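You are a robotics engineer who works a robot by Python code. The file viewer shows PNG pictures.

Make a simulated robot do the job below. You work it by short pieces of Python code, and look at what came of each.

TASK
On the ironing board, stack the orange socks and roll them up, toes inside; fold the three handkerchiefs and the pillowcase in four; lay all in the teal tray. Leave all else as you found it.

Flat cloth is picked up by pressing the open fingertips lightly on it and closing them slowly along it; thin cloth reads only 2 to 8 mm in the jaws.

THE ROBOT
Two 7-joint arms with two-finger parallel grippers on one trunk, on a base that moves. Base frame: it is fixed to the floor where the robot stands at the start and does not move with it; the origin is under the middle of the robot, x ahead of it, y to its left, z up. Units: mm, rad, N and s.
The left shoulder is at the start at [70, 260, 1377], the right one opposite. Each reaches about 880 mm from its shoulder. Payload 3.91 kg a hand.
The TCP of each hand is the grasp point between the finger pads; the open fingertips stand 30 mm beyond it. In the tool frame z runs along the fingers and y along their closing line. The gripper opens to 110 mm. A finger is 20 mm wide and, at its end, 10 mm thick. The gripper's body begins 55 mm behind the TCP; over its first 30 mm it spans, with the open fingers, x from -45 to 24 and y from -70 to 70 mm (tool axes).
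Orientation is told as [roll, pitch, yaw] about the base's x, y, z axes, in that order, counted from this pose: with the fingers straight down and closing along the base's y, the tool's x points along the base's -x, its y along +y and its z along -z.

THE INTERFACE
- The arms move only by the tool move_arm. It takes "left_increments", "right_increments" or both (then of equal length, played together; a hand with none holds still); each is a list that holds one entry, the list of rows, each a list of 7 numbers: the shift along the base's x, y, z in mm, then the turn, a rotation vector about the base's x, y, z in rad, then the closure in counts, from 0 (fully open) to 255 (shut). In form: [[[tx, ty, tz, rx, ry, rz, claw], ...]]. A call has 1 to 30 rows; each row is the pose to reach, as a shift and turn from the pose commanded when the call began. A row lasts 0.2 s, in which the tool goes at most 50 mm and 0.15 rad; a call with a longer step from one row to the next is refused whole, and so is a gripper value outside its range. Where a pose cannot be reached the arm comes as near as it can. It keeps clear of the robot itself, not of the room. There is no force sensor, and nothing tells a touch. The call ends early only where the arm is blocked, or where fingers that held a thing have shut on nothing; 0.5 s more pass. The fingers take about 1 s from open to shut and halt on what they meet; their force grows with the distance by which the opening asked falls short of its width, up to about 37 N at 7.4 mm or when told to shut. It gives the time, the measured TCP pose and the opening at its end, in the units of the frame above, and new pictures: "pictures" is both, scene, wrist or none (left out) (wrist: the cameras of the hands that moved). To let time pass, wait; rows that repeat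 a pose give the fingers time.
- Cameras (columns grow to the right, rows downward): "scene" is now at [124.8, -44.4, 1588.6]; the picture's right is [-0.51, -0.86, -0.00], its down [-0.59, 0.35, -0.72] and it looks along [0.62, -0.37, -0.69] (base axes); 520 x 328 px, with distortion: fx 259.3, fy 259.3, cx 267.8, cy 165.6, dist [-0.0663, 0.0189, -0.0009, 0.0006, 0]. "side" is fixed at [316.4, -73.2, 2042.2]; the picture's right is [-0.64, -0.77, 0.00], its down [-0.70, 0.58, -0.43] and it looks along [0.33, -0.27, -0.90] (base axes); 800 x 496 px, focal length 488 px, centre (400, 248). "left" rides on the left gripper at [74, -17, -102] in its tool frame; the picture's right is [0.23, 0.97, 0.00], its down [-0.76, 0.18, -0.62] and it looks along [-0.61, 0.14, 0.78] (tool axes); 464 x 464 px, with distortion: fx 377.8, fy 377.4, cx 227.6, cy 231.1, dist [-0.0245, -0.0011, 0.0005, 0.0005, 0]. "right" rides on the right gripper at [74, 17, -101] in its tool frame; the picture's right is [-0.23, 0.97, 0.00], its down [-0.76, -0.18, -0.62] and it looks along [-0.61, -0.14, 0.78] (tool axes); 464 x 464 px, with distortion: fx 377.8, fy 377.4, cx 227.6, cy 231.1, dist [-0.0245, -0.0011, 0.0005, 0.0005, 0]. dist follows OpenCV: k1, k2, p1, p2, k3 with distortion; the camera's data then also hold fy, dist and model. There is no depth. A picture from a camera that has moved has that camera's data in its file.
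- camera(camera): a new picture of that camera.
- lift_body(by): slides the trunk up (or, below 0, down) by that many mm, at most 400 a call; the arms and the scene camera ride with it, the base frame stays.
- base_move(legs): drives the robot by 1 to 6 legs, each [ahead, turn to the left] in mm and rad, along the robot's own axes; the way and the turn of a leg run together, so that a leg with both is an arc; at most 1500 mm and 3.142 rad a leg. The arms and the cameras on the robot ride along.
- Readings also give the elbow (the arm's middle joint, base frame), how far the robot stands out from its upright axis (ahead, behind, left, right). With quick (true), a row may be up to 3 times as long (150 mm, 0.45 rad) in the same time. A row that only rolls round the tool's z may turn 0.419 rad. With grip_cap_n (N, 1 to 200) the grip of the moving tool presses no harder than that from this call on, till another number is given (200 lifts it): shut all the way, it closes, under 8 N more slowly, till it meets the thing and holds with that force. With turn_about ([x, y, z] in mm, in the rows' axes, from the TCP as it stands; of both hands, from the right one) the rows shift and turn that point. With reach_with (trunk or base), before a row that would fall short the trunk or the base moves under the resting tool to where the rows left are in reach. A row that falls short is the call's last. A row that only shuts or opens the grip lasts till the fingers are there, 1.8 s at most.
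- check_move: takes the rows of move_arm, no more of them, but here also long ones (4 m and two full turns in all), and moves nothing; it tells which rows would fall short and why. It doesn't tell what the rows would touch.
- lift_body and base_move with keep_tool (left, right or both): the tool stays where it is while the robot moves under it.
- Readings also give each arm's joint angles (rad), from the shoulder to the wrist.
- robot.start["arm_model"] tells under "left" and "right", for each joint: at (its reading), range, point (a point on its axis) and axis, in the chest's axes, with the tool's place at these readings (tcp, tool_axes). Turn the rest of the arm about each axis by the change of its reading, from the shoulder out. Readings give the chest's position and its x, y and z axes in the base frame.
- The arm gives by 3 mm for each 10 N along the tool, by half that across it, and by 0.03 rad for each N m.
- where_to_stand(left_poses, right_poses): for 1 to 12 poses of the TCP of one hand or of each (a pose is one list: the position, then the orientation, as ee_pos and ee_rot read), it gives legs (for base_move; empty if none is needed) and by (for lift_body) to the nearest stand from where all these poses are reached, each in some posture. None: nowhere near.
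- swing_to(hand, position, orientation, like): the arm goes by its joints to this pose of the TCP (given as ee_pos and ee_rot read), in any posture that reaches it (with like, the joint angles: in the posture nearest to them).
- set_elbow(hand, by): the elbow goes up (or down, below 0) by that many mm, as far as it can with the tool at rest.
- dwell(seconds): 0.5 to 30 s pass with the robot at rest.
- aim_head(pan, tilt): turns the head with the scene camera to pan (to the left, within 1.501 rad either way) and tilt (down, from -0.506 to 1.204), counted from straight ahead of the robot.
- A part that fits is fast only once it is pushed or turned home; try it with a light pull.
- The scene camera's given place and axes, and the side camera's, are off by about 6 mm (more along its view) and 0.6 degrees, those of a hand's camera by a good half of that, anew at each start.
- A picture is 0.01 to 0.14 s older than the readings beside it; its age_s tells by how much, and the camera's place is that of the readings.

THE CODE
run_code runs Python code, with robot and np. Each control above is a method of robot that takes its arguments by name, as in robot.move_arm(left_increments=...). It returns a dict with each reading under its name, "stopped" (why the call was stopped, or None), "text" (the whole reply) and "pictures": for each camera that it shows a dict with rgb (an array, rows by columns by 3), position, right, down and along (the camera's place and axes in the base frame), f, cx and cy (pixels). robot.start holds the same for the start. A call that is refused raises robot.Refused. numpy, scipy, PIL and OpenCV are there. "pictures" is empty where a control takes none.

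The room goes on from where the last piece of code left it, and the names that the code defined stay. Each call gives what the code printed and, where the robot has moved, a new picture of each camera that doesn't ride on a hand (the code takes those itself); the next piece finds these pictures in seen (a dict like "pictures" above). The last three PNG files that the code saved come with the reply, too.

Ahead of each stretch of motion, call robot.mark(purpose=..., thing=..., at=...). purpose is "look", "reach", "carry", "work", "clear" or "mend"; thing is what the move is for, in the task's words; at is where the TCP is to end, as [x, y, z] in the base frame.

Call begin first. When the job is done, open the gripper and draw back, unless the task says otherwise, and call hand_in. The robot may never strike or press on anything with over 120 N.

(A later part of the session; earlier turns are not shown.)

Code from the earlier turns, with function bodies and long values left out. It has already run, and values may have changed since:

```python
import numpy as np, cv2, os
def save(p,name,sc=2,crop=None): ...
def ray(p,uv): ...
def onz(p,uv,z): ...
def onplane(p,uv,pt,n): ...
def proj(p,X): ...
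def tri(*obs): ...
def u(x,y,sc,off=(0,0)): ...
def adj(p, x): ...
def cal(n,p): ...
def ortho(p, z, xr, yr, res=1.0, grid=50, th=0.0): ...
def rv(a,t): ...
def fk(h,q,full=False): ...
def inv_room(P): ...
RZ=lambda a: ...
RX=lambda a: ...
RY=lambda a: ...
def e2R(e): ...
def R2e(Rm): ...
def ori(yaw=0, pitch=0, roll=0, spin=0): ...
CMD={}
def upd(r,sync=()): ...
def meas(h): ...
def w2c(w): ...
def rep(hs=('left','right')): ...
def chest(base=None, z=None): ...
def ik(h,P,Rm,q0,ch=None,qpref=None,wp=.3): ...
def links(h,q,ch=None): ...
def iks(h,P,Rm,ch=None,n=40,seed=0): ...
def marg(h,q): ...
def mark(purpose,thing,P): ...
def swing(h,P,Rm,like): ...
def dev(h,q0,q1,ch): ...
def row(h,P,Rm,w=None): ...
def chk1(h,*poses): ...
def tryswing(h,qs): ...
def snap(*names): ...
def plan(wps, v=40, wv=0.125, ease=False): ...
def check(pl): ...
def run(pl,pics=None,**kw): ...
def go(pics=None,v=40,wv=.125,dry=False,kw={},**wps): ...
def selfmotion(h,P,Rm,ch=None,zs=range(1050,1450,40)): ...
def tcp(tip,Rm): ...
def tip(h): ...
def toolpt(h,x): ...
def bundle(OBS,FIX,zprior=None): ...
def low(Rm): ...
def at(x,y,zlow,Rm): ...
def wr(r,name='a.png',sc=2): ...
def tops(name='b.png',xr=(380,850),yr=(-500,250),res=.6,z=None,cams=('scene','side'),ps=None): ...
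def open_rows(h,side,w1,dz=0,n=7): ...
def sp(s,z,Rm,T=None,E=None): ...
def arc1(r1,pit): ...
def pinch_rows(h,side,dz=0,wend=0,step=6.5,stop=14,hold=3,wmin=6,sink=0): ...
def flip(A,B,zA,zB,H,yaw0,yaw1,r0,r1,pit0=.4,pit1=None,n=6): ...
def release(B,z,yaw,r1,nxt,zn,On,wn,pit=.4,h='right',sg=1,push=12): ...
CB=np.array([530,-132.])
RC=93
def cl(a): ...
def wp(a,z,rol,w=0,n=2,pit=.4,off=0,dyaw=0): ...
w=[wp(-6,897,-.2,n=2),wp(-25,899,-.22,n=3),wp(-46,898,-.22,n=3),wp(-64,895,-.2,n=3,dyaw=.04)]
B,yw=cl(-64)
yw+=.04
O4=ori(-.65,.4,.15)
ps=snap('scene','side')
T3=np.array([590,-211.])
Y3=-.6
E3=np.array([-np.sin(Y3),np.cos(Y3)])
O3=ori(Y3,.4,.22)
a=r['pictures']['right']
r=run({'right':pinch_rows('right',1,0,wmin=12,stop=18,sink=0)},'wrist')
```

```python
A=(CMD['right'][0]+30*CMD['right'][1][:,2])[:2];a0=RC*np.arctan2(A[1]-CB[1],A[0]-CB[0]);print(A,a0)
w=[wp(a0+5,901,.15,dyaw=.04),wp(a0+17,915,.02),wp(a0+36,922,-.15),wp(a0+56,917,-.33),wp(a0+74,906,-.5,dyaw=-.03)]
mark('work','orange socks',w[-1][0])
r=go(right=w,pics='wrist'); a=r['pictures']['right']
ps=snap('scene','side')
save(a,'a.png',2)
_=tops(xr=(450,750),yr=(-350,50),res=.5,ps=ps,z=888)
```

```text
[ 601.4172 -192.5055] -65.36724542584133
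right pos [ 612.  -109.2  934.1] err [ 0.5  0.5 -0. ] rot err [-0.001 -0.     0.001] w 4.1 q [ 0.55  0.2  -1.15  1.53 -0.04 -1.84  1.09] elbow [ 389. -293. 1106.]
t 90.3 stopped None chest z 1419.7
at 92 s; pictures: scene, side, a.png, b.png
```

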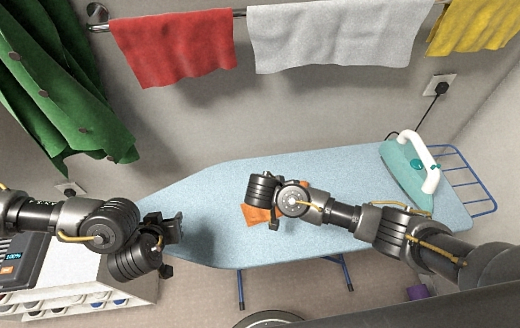

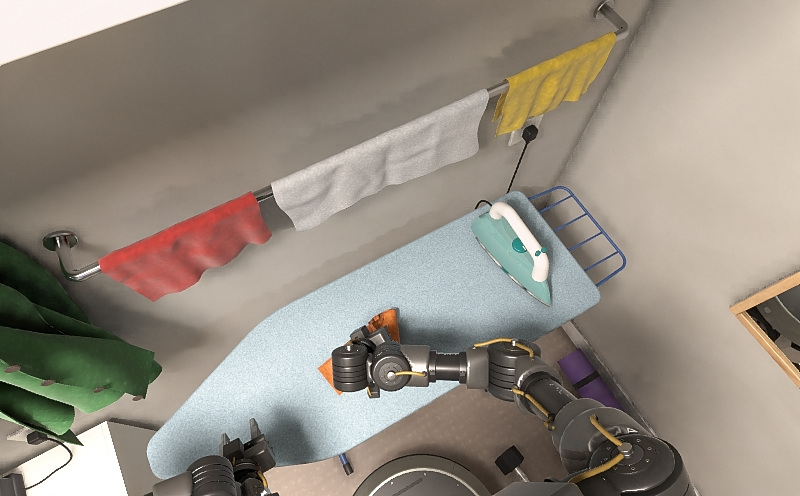

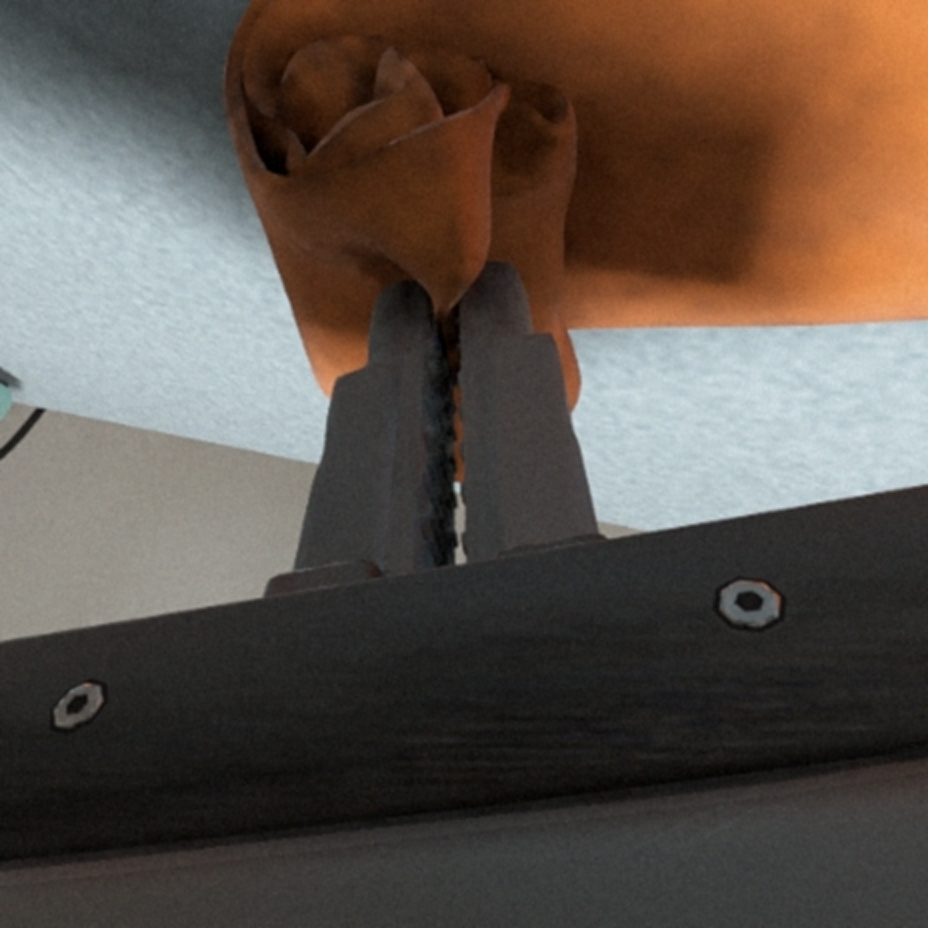

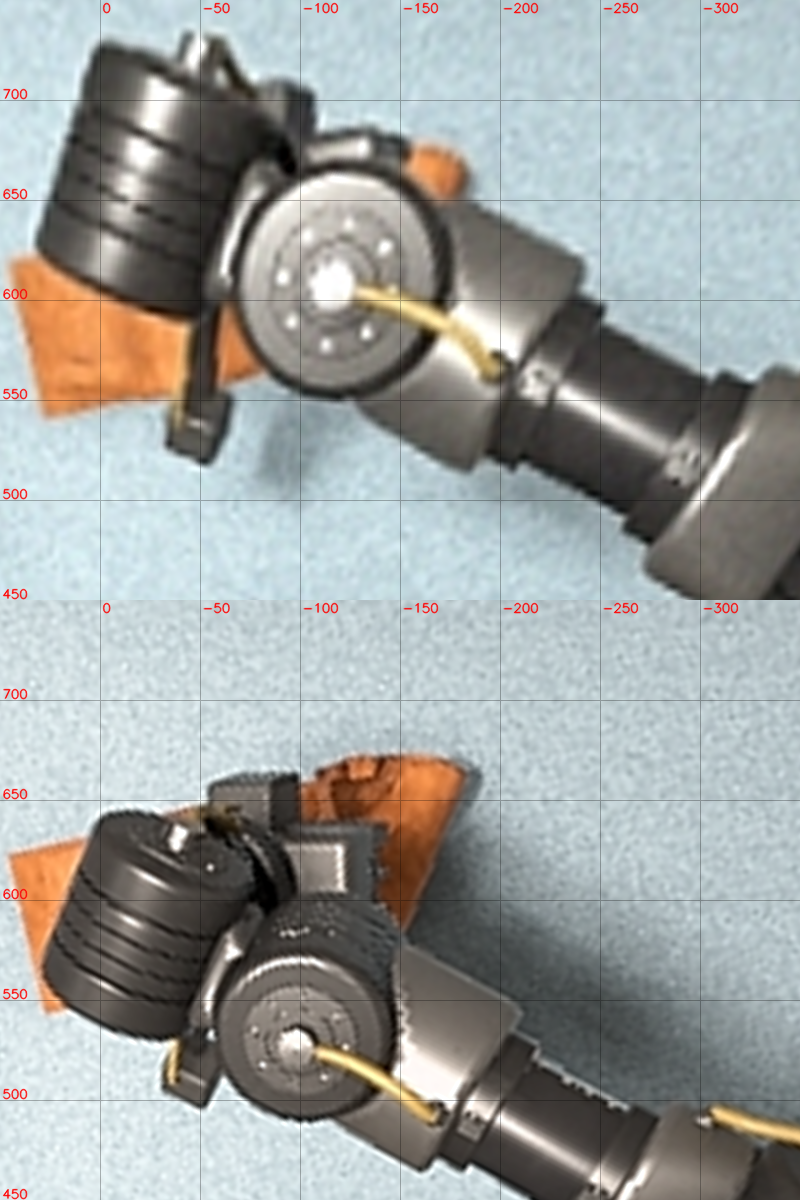

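```python
B,yw=cl(a0+86); O4=ori(-.15,.4,.15)
r=go(right=[wp(a0+86,904,-.5)]+release(B,906,yw,-.5,(600,-140),948,O4,40,push=8)[1:],pics='wrist'); a=r['pictures']['right']
save(a,'a.png',2)
ps=snap('scene','side');ps['right']=a
_=tops(xr=(480,750),yr=(-230,70),res=.55,ps=ps,cams=('scene','side','right'),z=896)
```

```text
right pos [ 587.9 -141.9  979.5] err [0.  0.8 0.3] rot err [ 0.002 -0.001  0.004] w 40.3 q [ 0.06  0.   -0.27  1.97 -0.01 -1.6   0.4 ] elbow [ 232. -242. 1044.]
t 94.7 stopped None chest z 1419.7
at 95 s; pictures: scene, side, a.png, b.png
```

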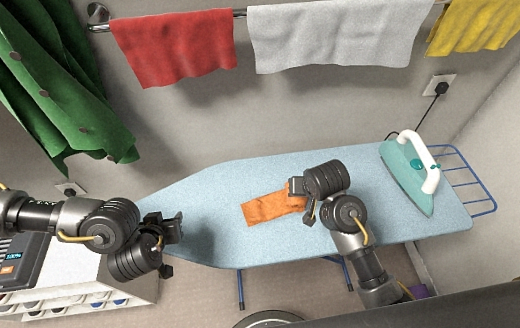

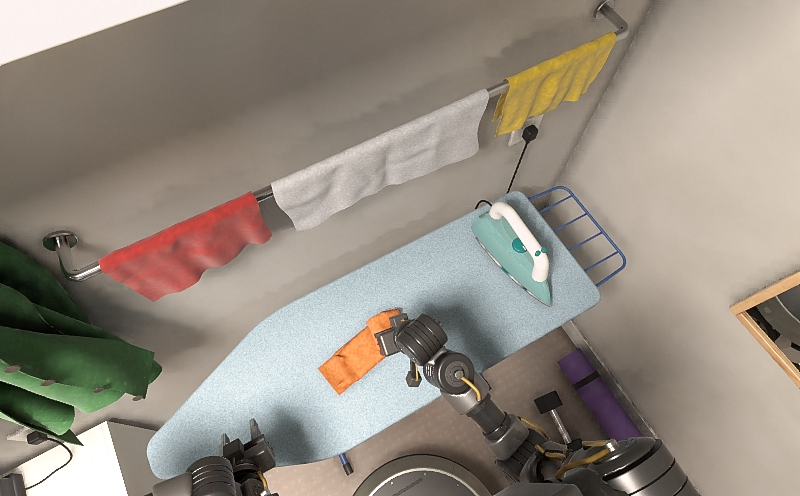

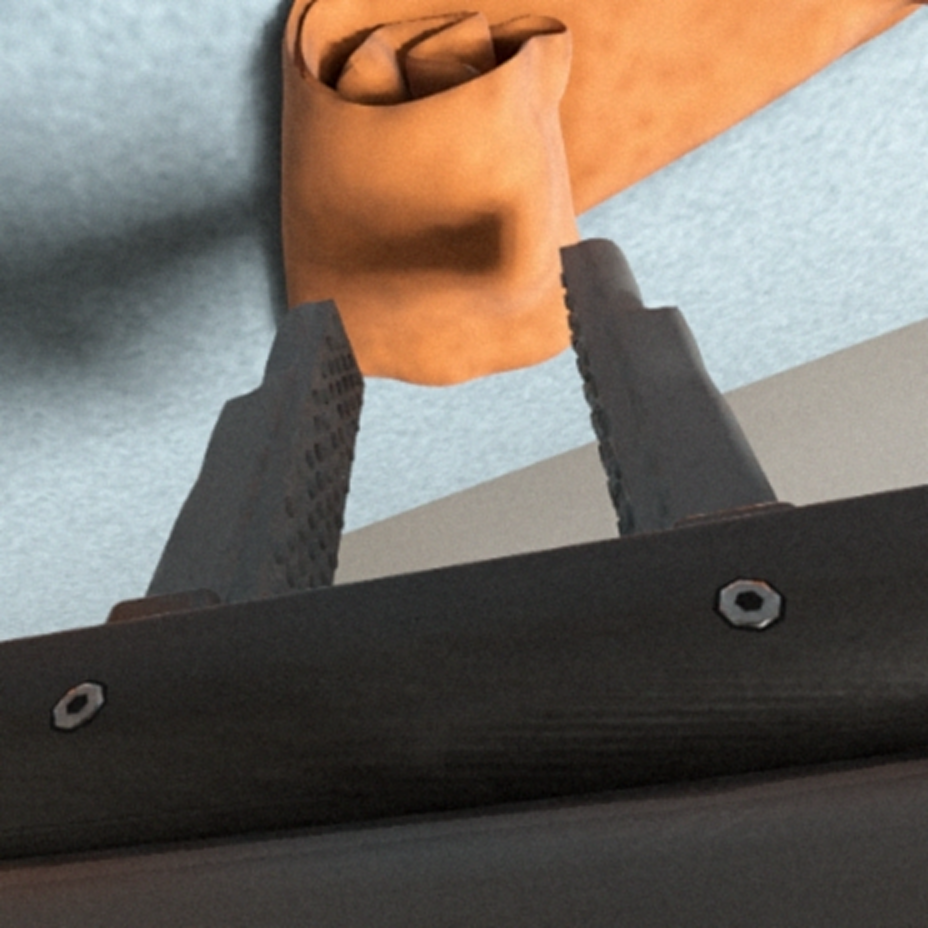

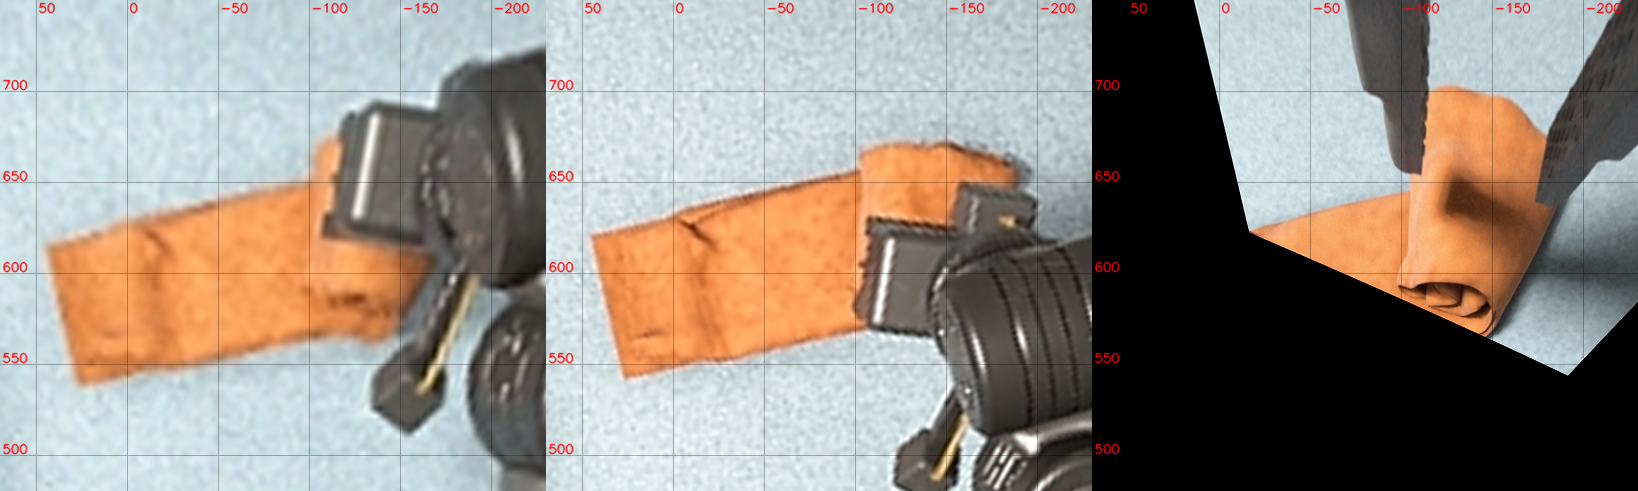

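```python
T3=np.array([615,-171.]);Y3=-.36;E3=np.array([-np.sin(Y3),np.cos(Y3)])
O3=ori(Y3,.4,.22)
mark('work','orange socks',sp(12,885,O3,T3,E3))
r=go(right=[(sp(10,922,O3,T3,E3),O3,40,2),(sp(11,885,O3,T3,E3),O3,40,4)],pics='wrist'); a=r['pictures']['right']
r=run({'right':pinch_rows('right',1,0,wmin=12,stop=18,sink=0)},'wrist'); rep(('right',))
save(np.hstack([a['rgb'],r['pictures']['right']['rgb']]),'a.png',2)
A=(CMD['right'][0]+30*CMD['right'][1][:,2])[:2];a0=RC*np.arctan2(A[1]-CB[1],A[0]-CB[0]);print(A,a0)
for r1 in (-.5,-.4,-.3):
    w=[wp(a0+5,903,.15,dyaw=-.12),wp(a0+20,920,.02,dyaw=-.1),wp(a0+44,929,r1*.3,dyaw=-.12),wp(a0+70,925,r1*.66,dyaw=-.03),wp(a0+92,914,r1,dyaw=.05),wp(a0+101,906,r1,dyaw=.08)]
    t=check(plan(dict(right=w))); print(r1,t[:100])
    if t.startswith('every'): break
```

```text
right pos [ 606.2 -162.2  918.8] err [0.3 0.6 2.9] rot err [ 0.    -0.008 -0.004] w 40.3 q [ 0.04  0.02 -0.25  1.78  0.06 -1.36  0.51] elbow [ 225. -249. 1043.]
t 96.4 stopped None chest z 1419.8
right pos [ 609.6 -149.9  920.6] err [ 0.  -0.3  4.7] rot err [ 0.006 -0.008 -0.005] w 8.1 q [ 0.06  0.03 -0.3   1.77  0.09 -1.36  0.54] elbow [ 232. -250. 1044.]
t 97.8 stopped None chest z 1419.7
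[ 622.5745 -147.4993] -15.42741668875427
-0.5 every row is in reach
at 98 s; pictures: scene, side, a.png
```

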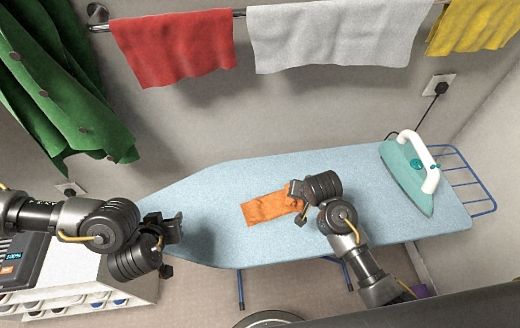

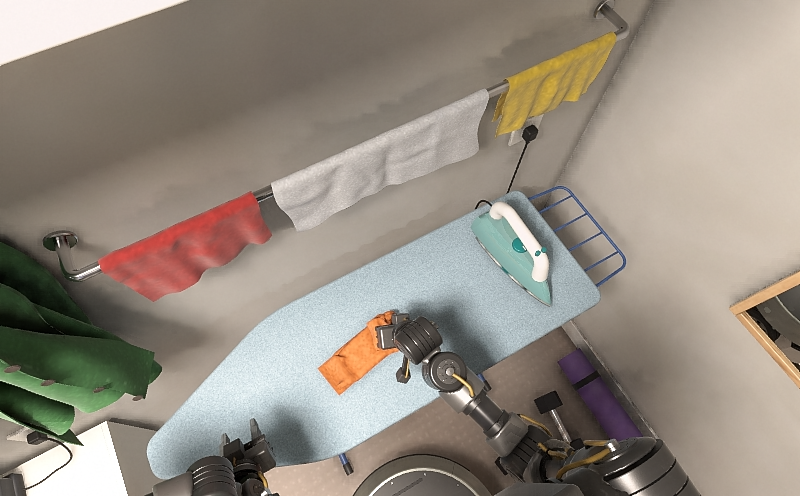

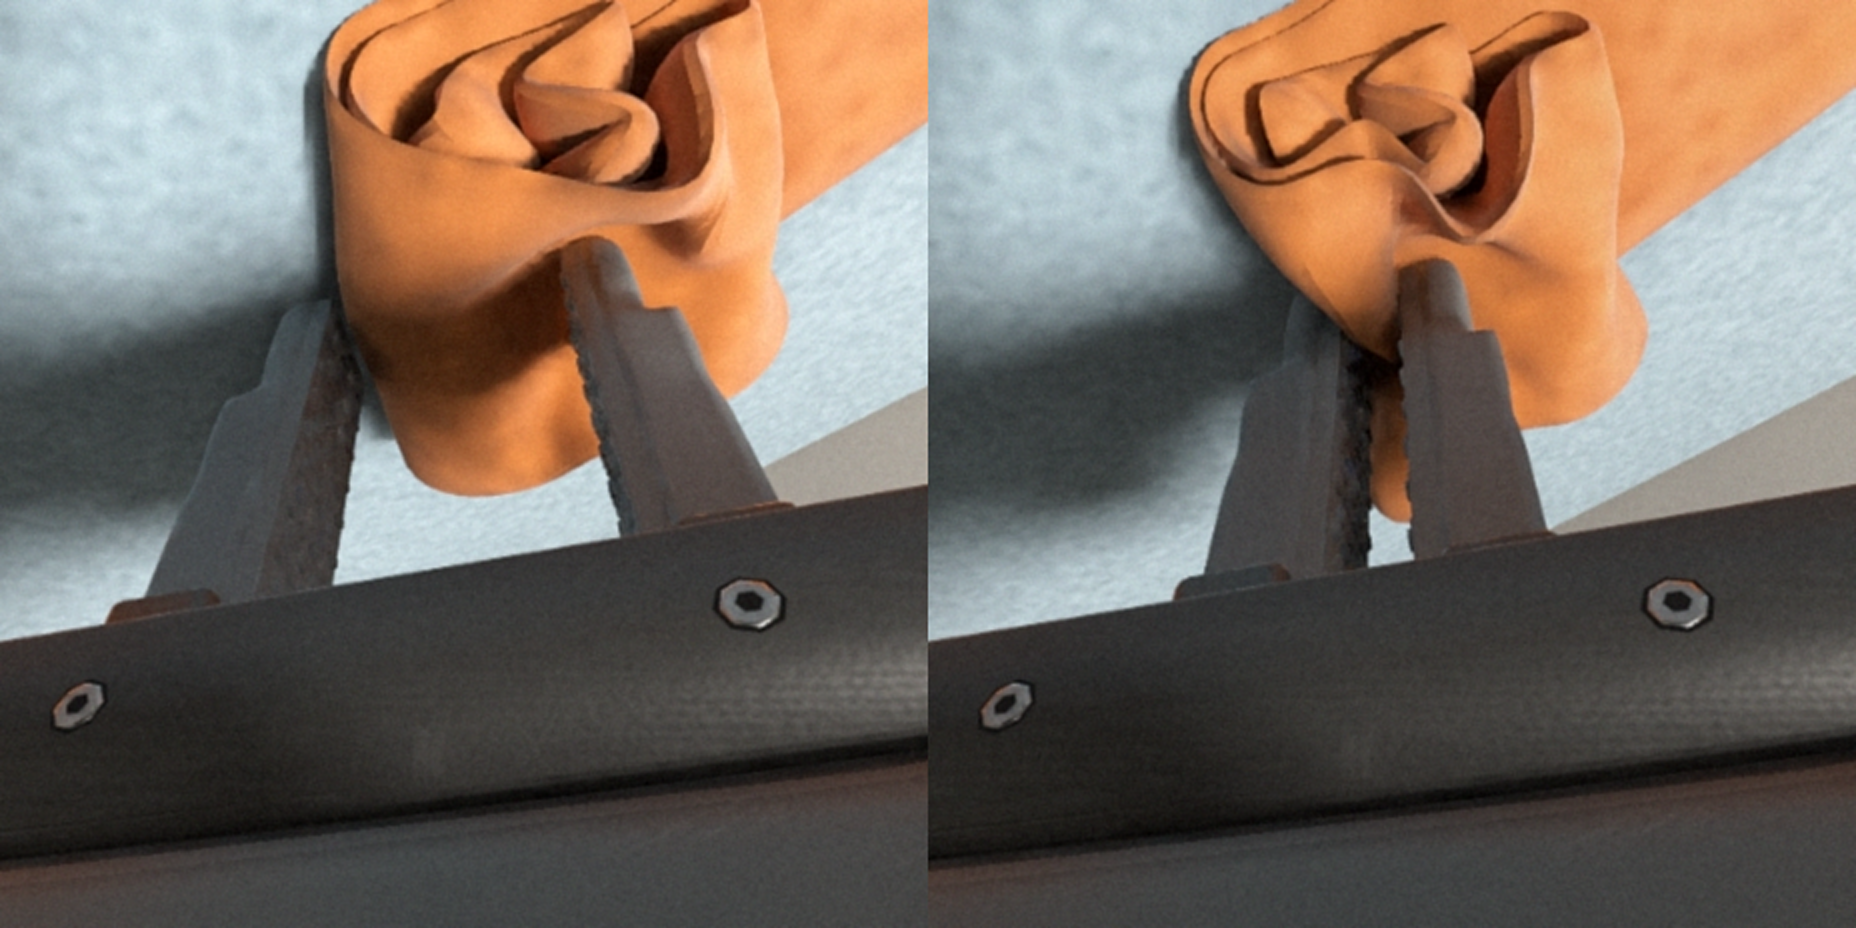

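```python
mark('work','orange socks',w[-1][0])
r=go(right=w,pics='wrist'); a=r['pictures']['right']
ps=snap('scene','side','left')
save(np.hstack([a['rgb'],ps['left']['rgb']]),'a.png',2)
_=tops(xr=(450,750),yr=(-300,100),res=.5,ps=ps,z=888)
```

```text
right pos [590.2 -38.3 934.7] err [0.5 0.3 0.6] rot err [ 0.001 -0.001 -0.004] w 7.8 q [ 0.59  0.13 -1.33  1.56 -0.   -1.78  1.  ] elbow [ 397. -267. 1109.]
t 100.9 stopped None chest z 1419.7
at 103 s; pictures: scene, side, a.png, b.png
```

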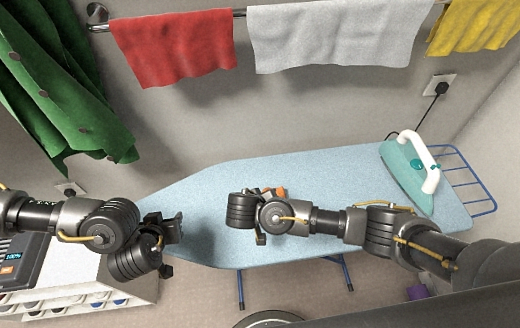

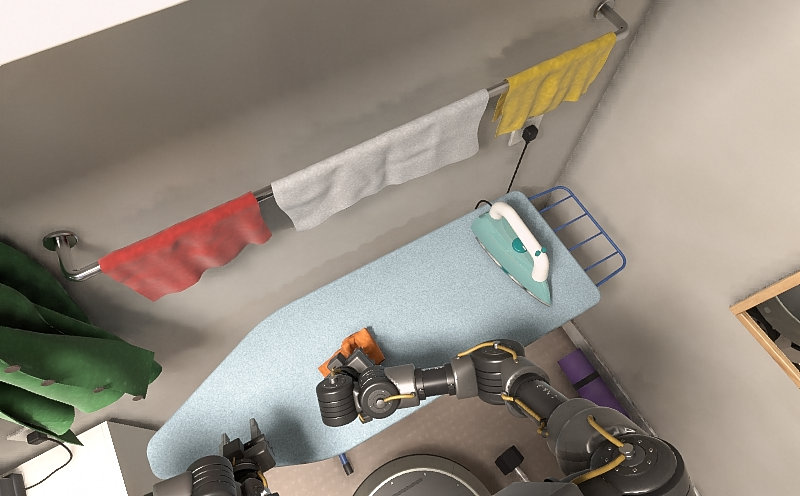

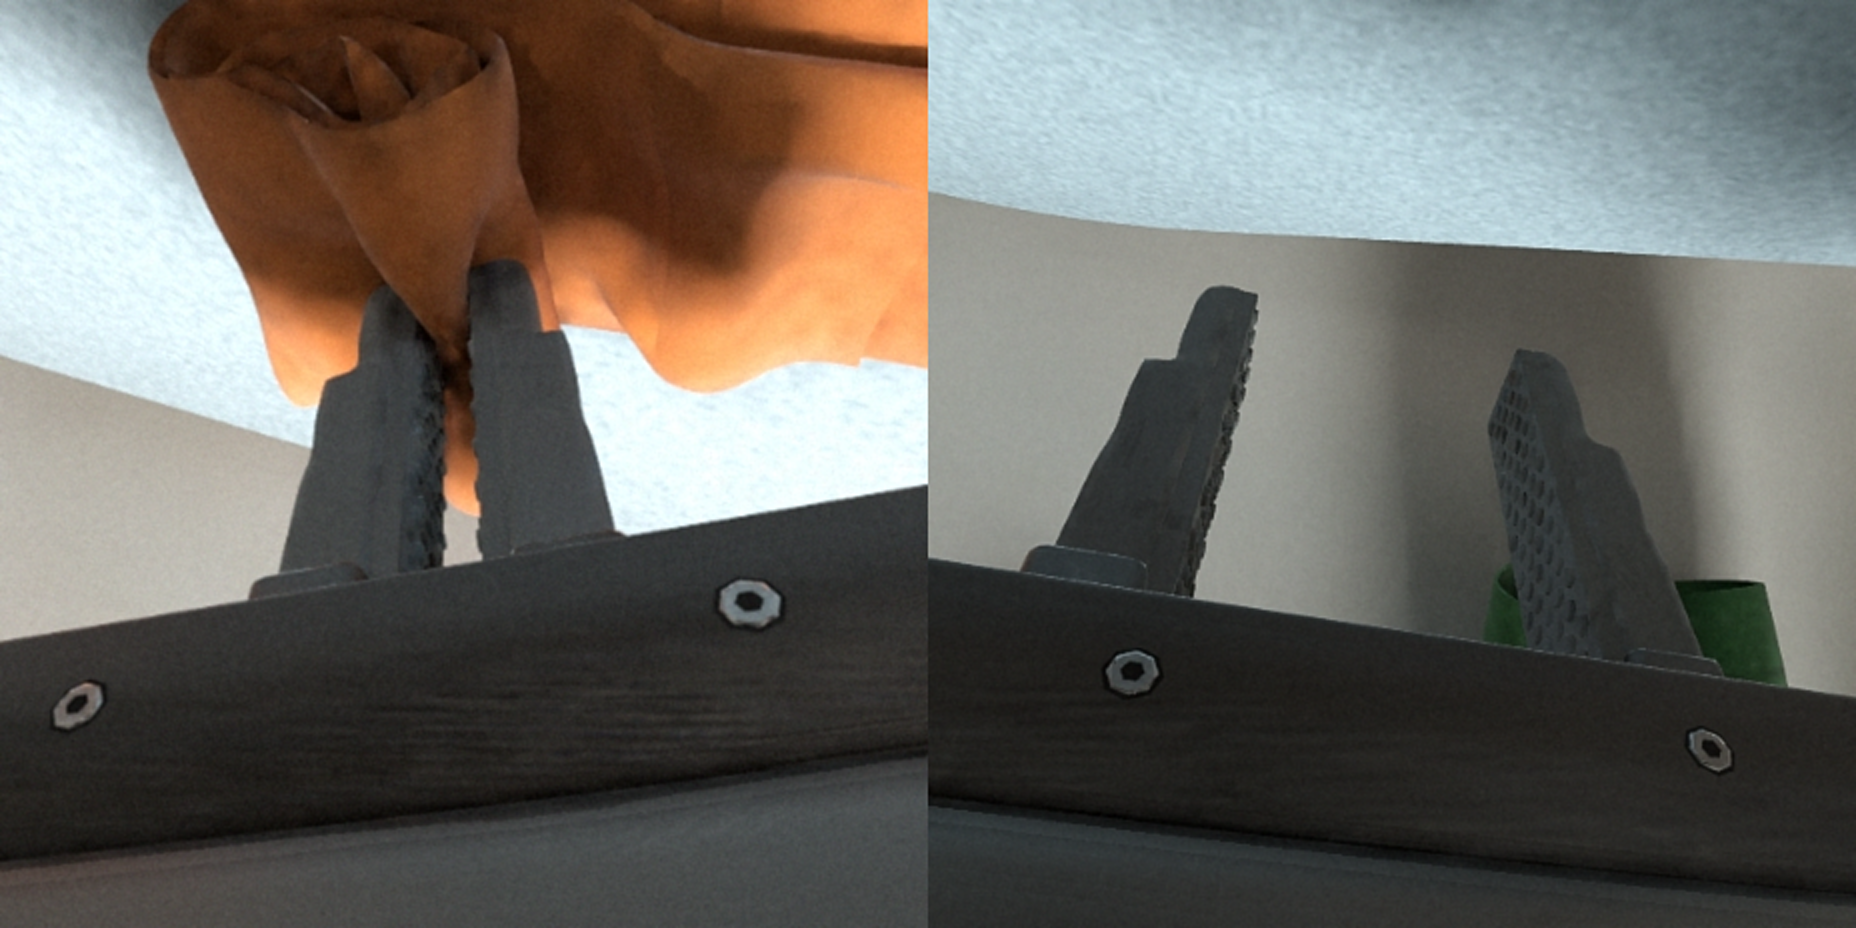

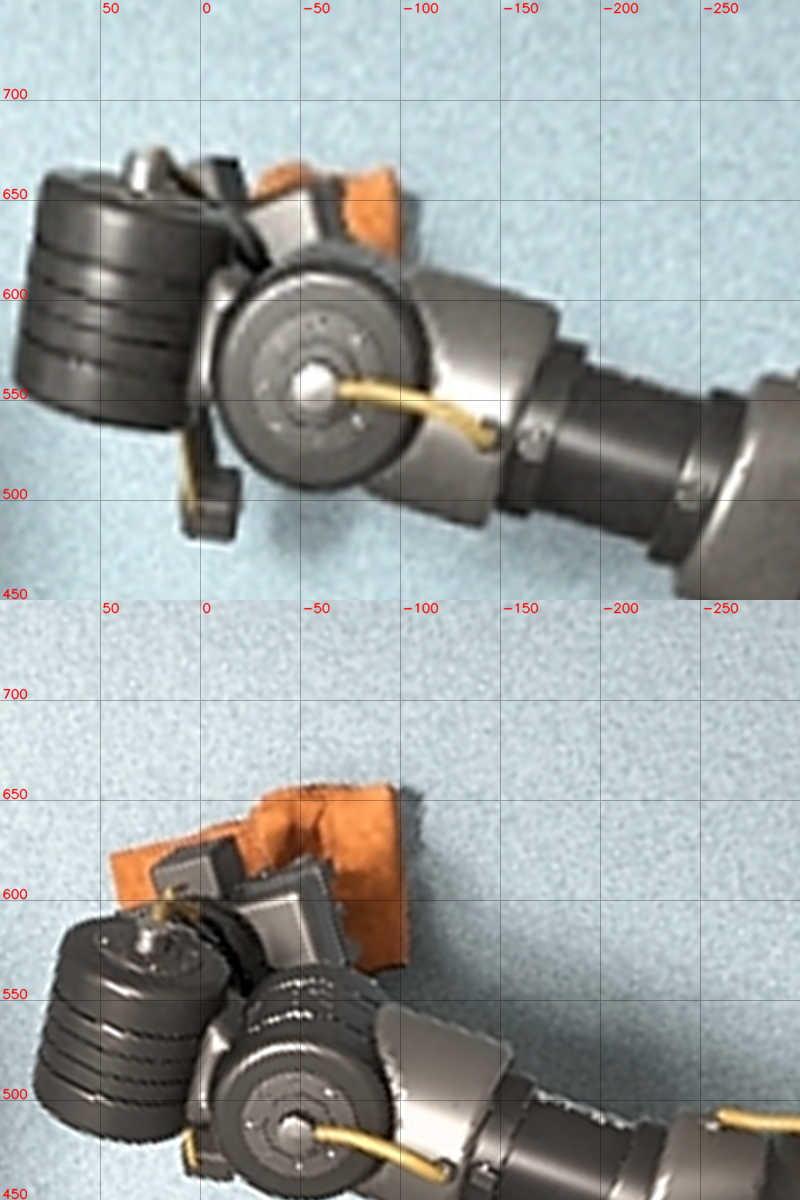

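```python
B,yw=cl(a0+81); yw+=.04; O4=ori(.18,.4,.15)
r=go(right=[wp(a0+81,904,-.5,n=3,dyaw=.04)]+release(B,905,yw,-.5,(592,-92),952,O4,44,push=4)[1:],pics='wrist'); a=r['pictures']['right']
save(a,'a.png',2)
ps=snap('scene','side');ps['right']=a
_=tops(xr=(480,750),yr=(-200,100),res=.55,ps=ps,cams=('scene','side','right'),z=898)
```

```text
right pos [580.7 -96.7 983.5] err [-0.8  1.8  0.3] rot err [-0.002 -0.001  0.   ] w 42.5 q [ 0.05 -0.15 -0.22  1.95  0.09 -1.63 -0.1 ] elbow [ 227. -186. 1048.]
t 110.2 stopped None chest z 1419.5
at 110 s; pictures: scene, side, a.png, b.png
```

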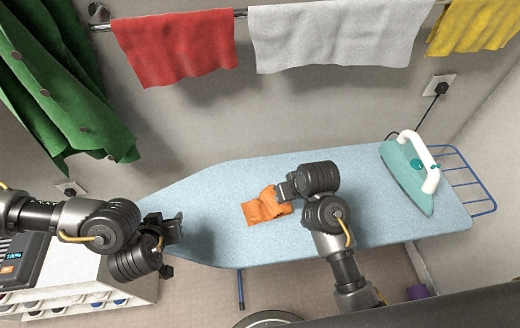

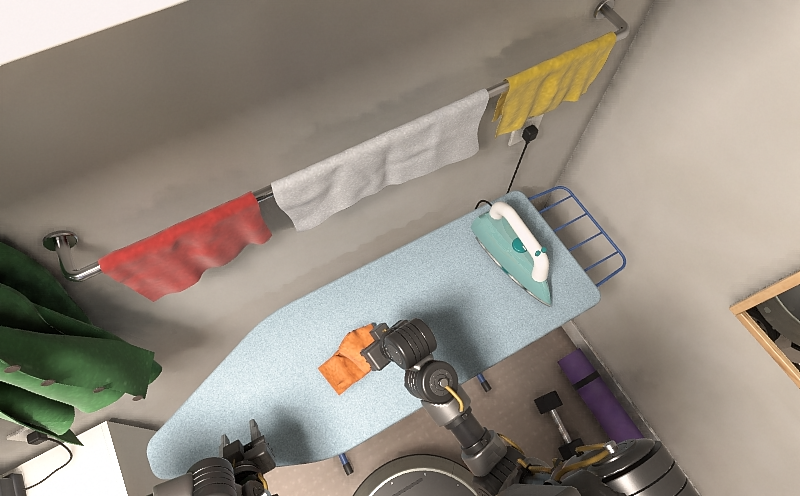

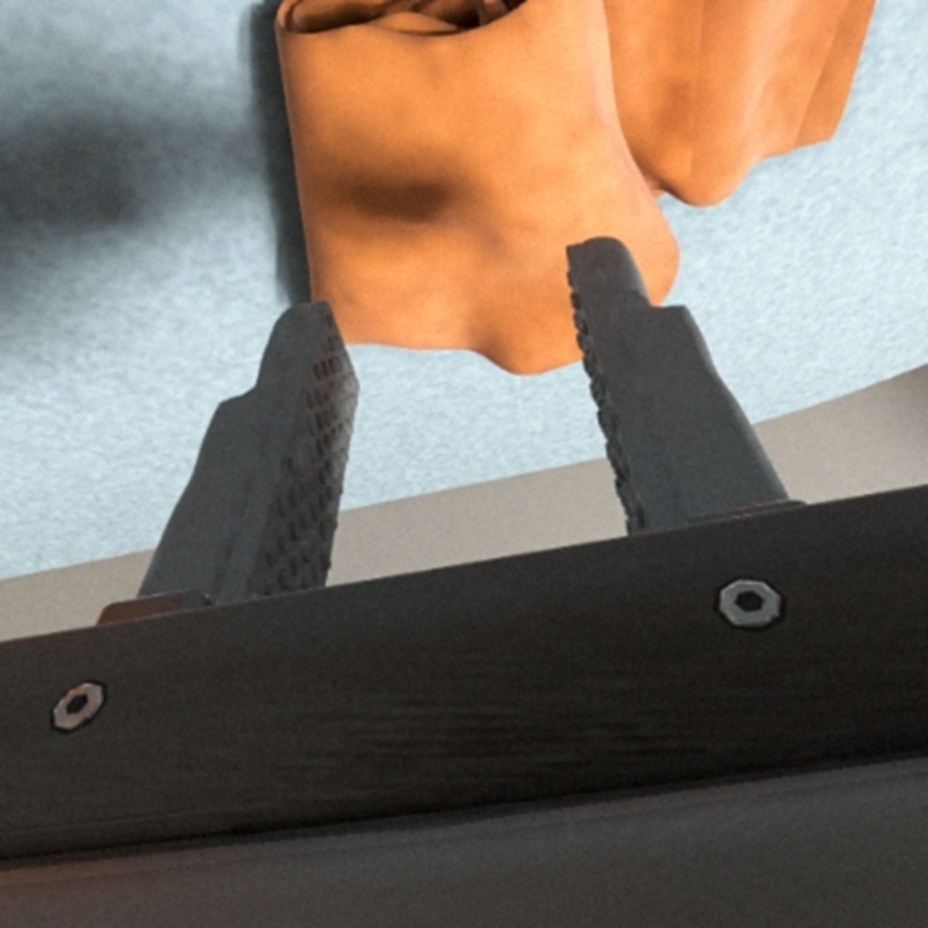

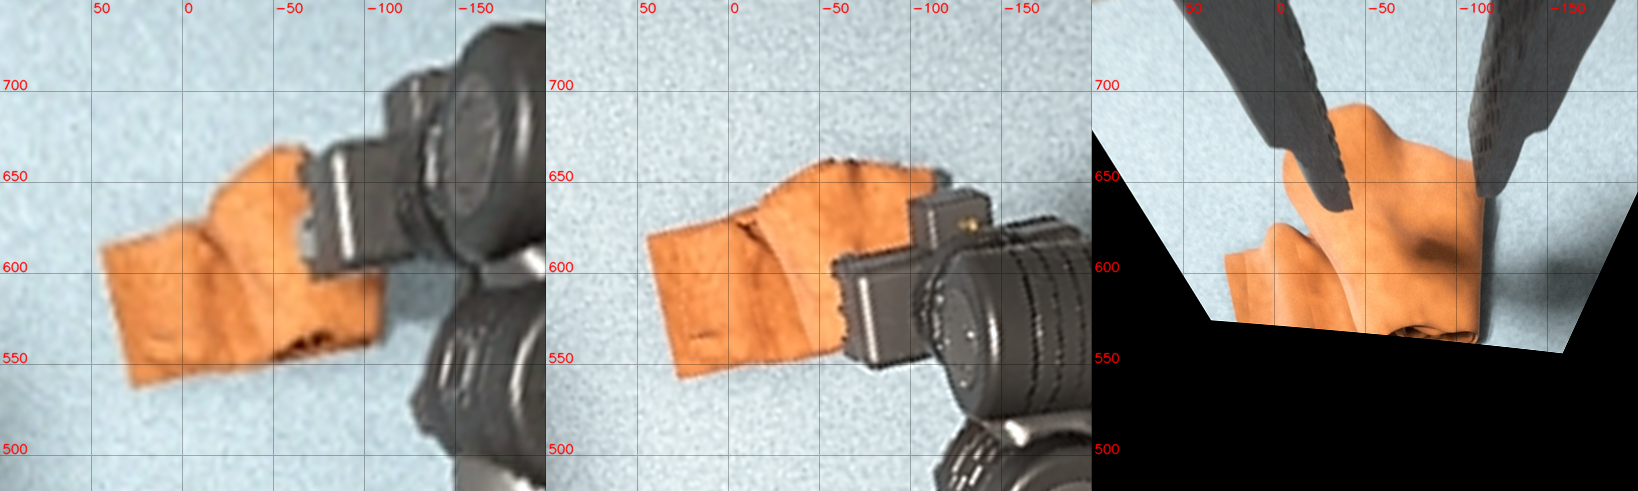

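```python
T3=np.array([612,-113.]);Y3=.05;E3=np.array([-np.sin(Y3),np.cos(Y3)])
O3=ori(Y3,.4,.16)
mark('work','orange socks',sp(14,885,O3,T3,E3))
r=go(right=[(sp(13,922,O3,T3,E3),O3,46,2),(sp(15,884.5,O3,T3,E3),O3,46,4)],pics='wrist'); a=r['pictures']['right']
r=run({'right':pinch_rows('right',1,0,wmin=12,stop=18,sink=0)},'wrist'); rep(('right',))
save(np.hstack([a['rgb'],r['pictures']['right']['rgb']]),'a.png',2)
A=(CMD['right'][0]+30*CMD['right'][1][:,2])[:2];a0=24+(A-cl(24.2)[0])@np.array([-.257,.966]);print(A,a0,cl(a0))
for r1 in (-.5,-.4,-.3,-.2):
    w=[wp(a0+5,903,.1,dyaw=-.18),wp(a0+20,921,0,dyaw=-.12),wp(a0+44,931,r1*.3,dyaw=-.06),wp(a0+70,929,r1*.66,dyaw=.0),wp(a0+94,918,r1,dyaw=.05),wp(a0+106,909,r1,dyaw=.08)]
    t=check(plan(dict(right=w))); print(r1,t[:200])
    if t.startswith('every'): break
```

```text
right pos [ 599.9 -102.9  920.9] err [-0.1  0.5  5.2] rot err [ 0.008 -0.007  0.003] w 45.5 q [ 0.04 -0.15 -0.2   1.75  0.12 -1.4  -0.02] elbow [ 226. -187. 1048.]
t 111.9 stopped None chest z 1419.5
right pos [598.6 -88.1 922.6] err [ 0.6 -1.5  6.9] rot err [ 0.004 -0.012 -0.003] w 5.9 q [ 0.05 -0.12 -0.29  1.75  0.17 -1.39  0.03] elbow [ 228. -196. 1047.]
t 113.4 stopped None chest z 1419.3
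[609.3581 -81.3096] 52.55400774930084 (array([612.5799, -80.6712]), np.float64(0.26))
-0.5 every row is in reach
at 113 s; pictures: scene, side, a.png
```

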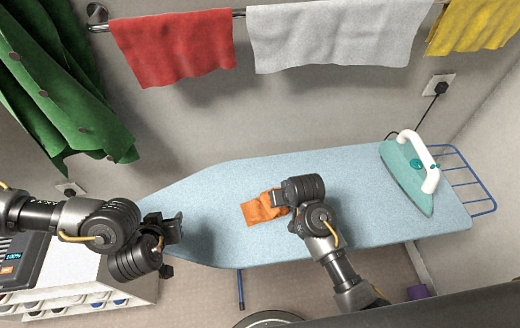

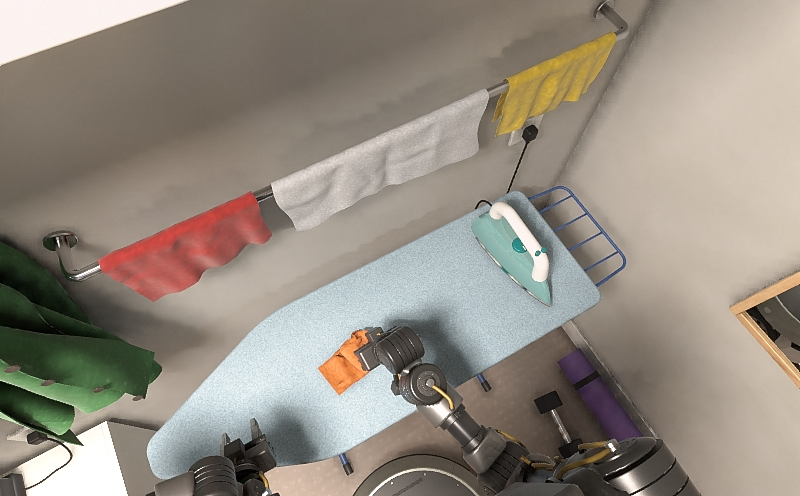

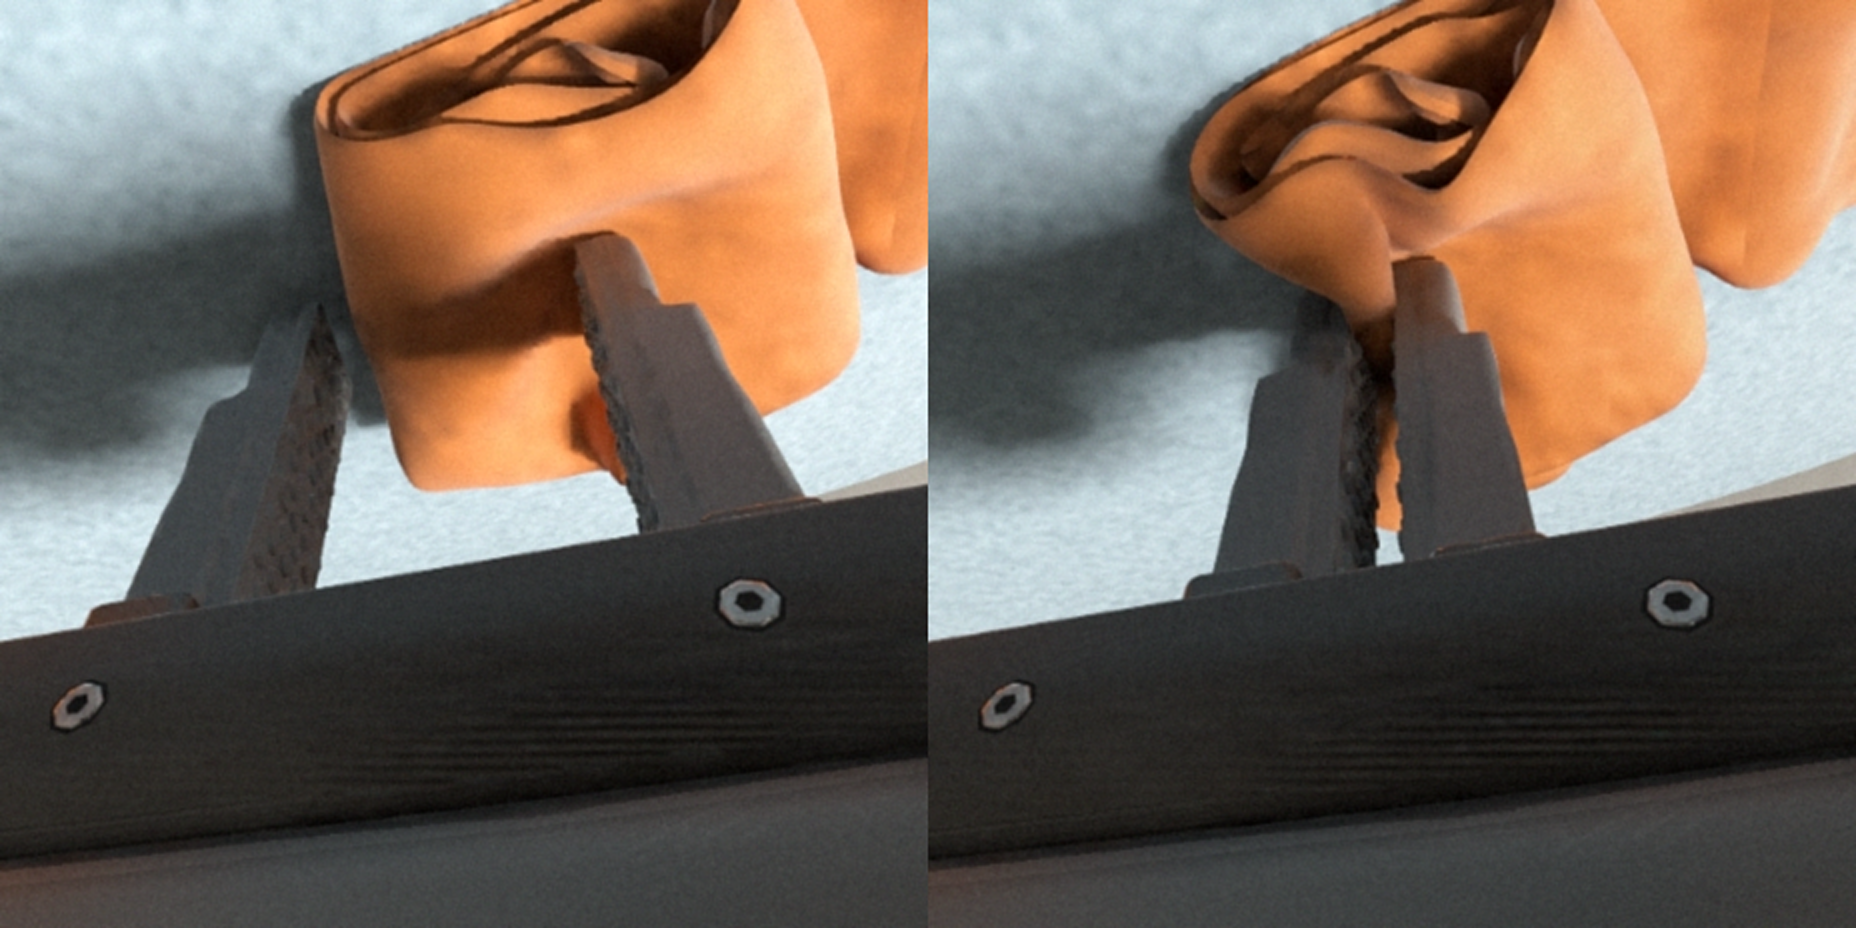

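```python
r1=-.5
w=[wp(a0+5,905,.1,dyaw=-.18),wp(a0+20,921,0,dyaw=-.12),wp(a0+42,930,r1*.3,dyaw=-.06),wp(a0+66,928,r1*.66,dyaw=.0),wp(a0+88,918,r1,dyaw=.04),wp(a0+97,910,r1,dyaw=.05)]
mark('work','orange socks',w[-1][0])
r=go(right=w,pics='wrist'); a=r['pictures']['right']
ps=snap('scene','side')
save(a,'a.png',2)
_=tops(xr=(450,750),yr=(-250,150),res=.5,ps=ps,z=890)
```

```text
right pos [573.4  23.7 938.2] err [-0.1  0.1  0.1] rot err [ 0.003 -0.    -0.001] w 5.5 q [ 0.64 -0.02 -1.5   1.43  0.33 -1.83  0.85] elbow [ 408. -207. 1119.]
t 116.2 stopped None chest z 1419.3
at 118 s; pictures: scene, side, a.png, b.png
```

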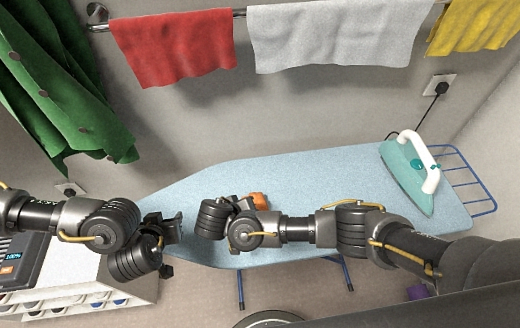

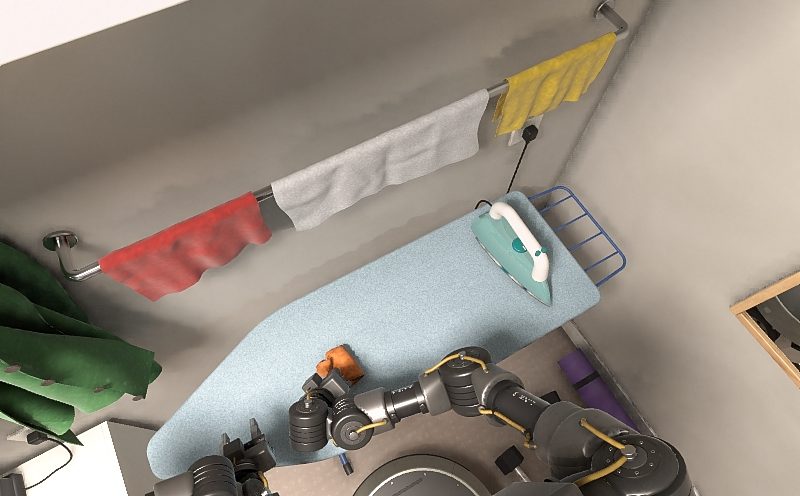

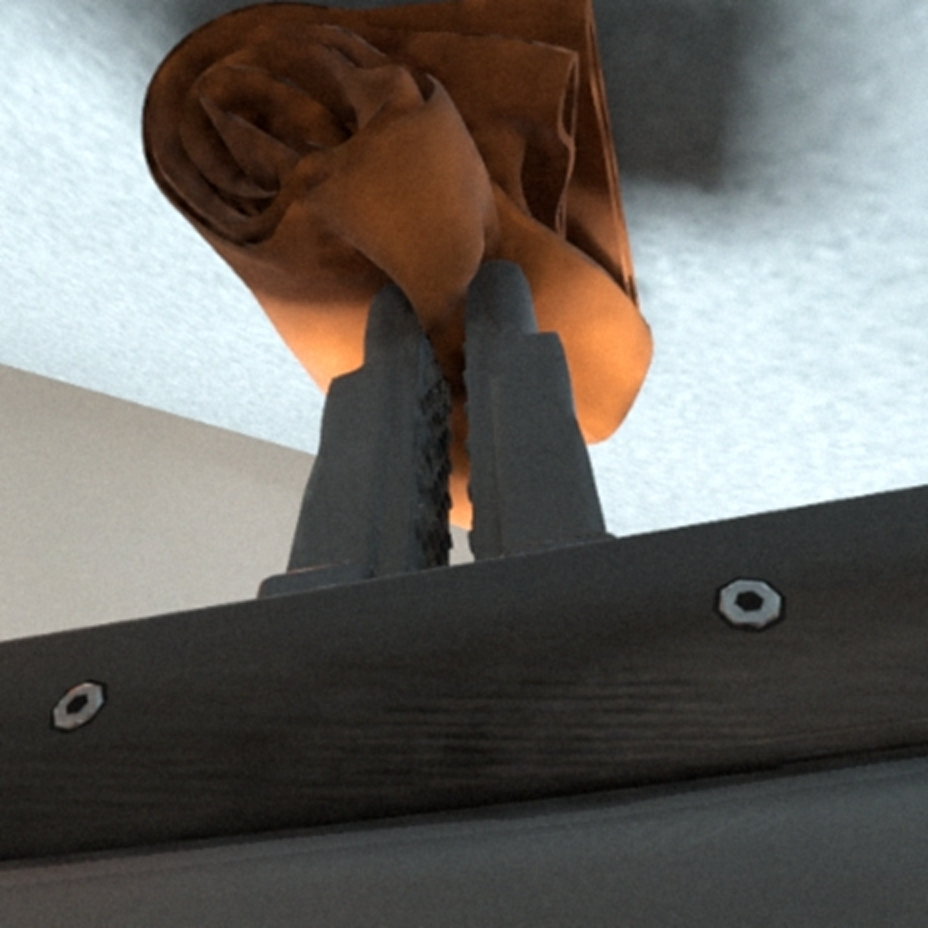

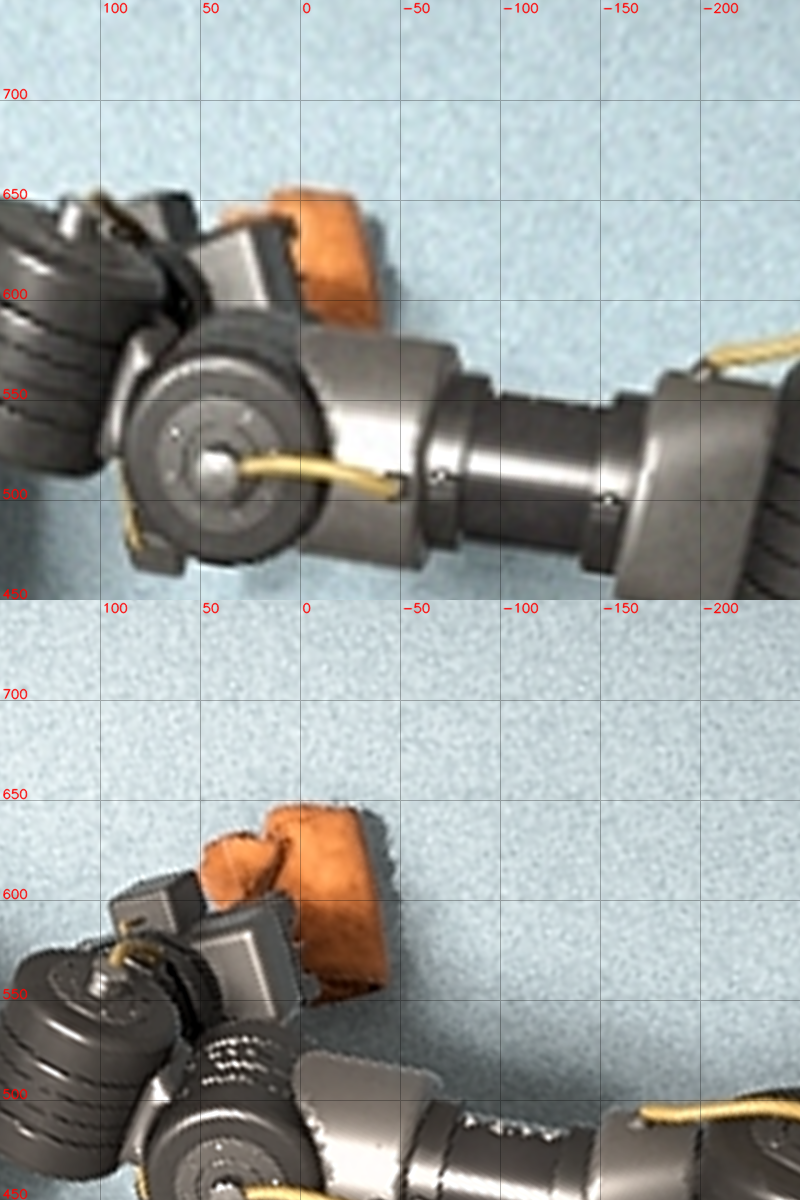

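```python
B,yw=cl(a0+108); yw+=.03; O4=ori(.25,.45,0)
mark('clear','orange socks',at(560,-5,965,O4))
r=go(right=[wp(a0+108,906,-.5,n=2,dyaw=.03)]+release(B,908,yw,-.5,(560,-5),965,O4,70,push=6)[1:],pics='wrist'); a=r['pictures']['right']
save(a,'a.png',2)
ps=snap('scene','side');ps['right']=a
_=tops(xr=(480,720),yr=(-120,150),res=.5,ps=ps,cams=('scene','side','right'),z=898)
```

```text
right pos [546.8  -7.6 996.7] err [-0.5  0.6  0.3] rot err [-0.002 -0.     0.005] w 70.3 q [ 0.34  0.15 -1.05  1.94  0.4  -1.68  0.43] elbow [ 321. -279. 1069.]
t 121.6 stopped None chest z 1419.8
at 122 s; pictures: scene, side, a.png, b.png
```

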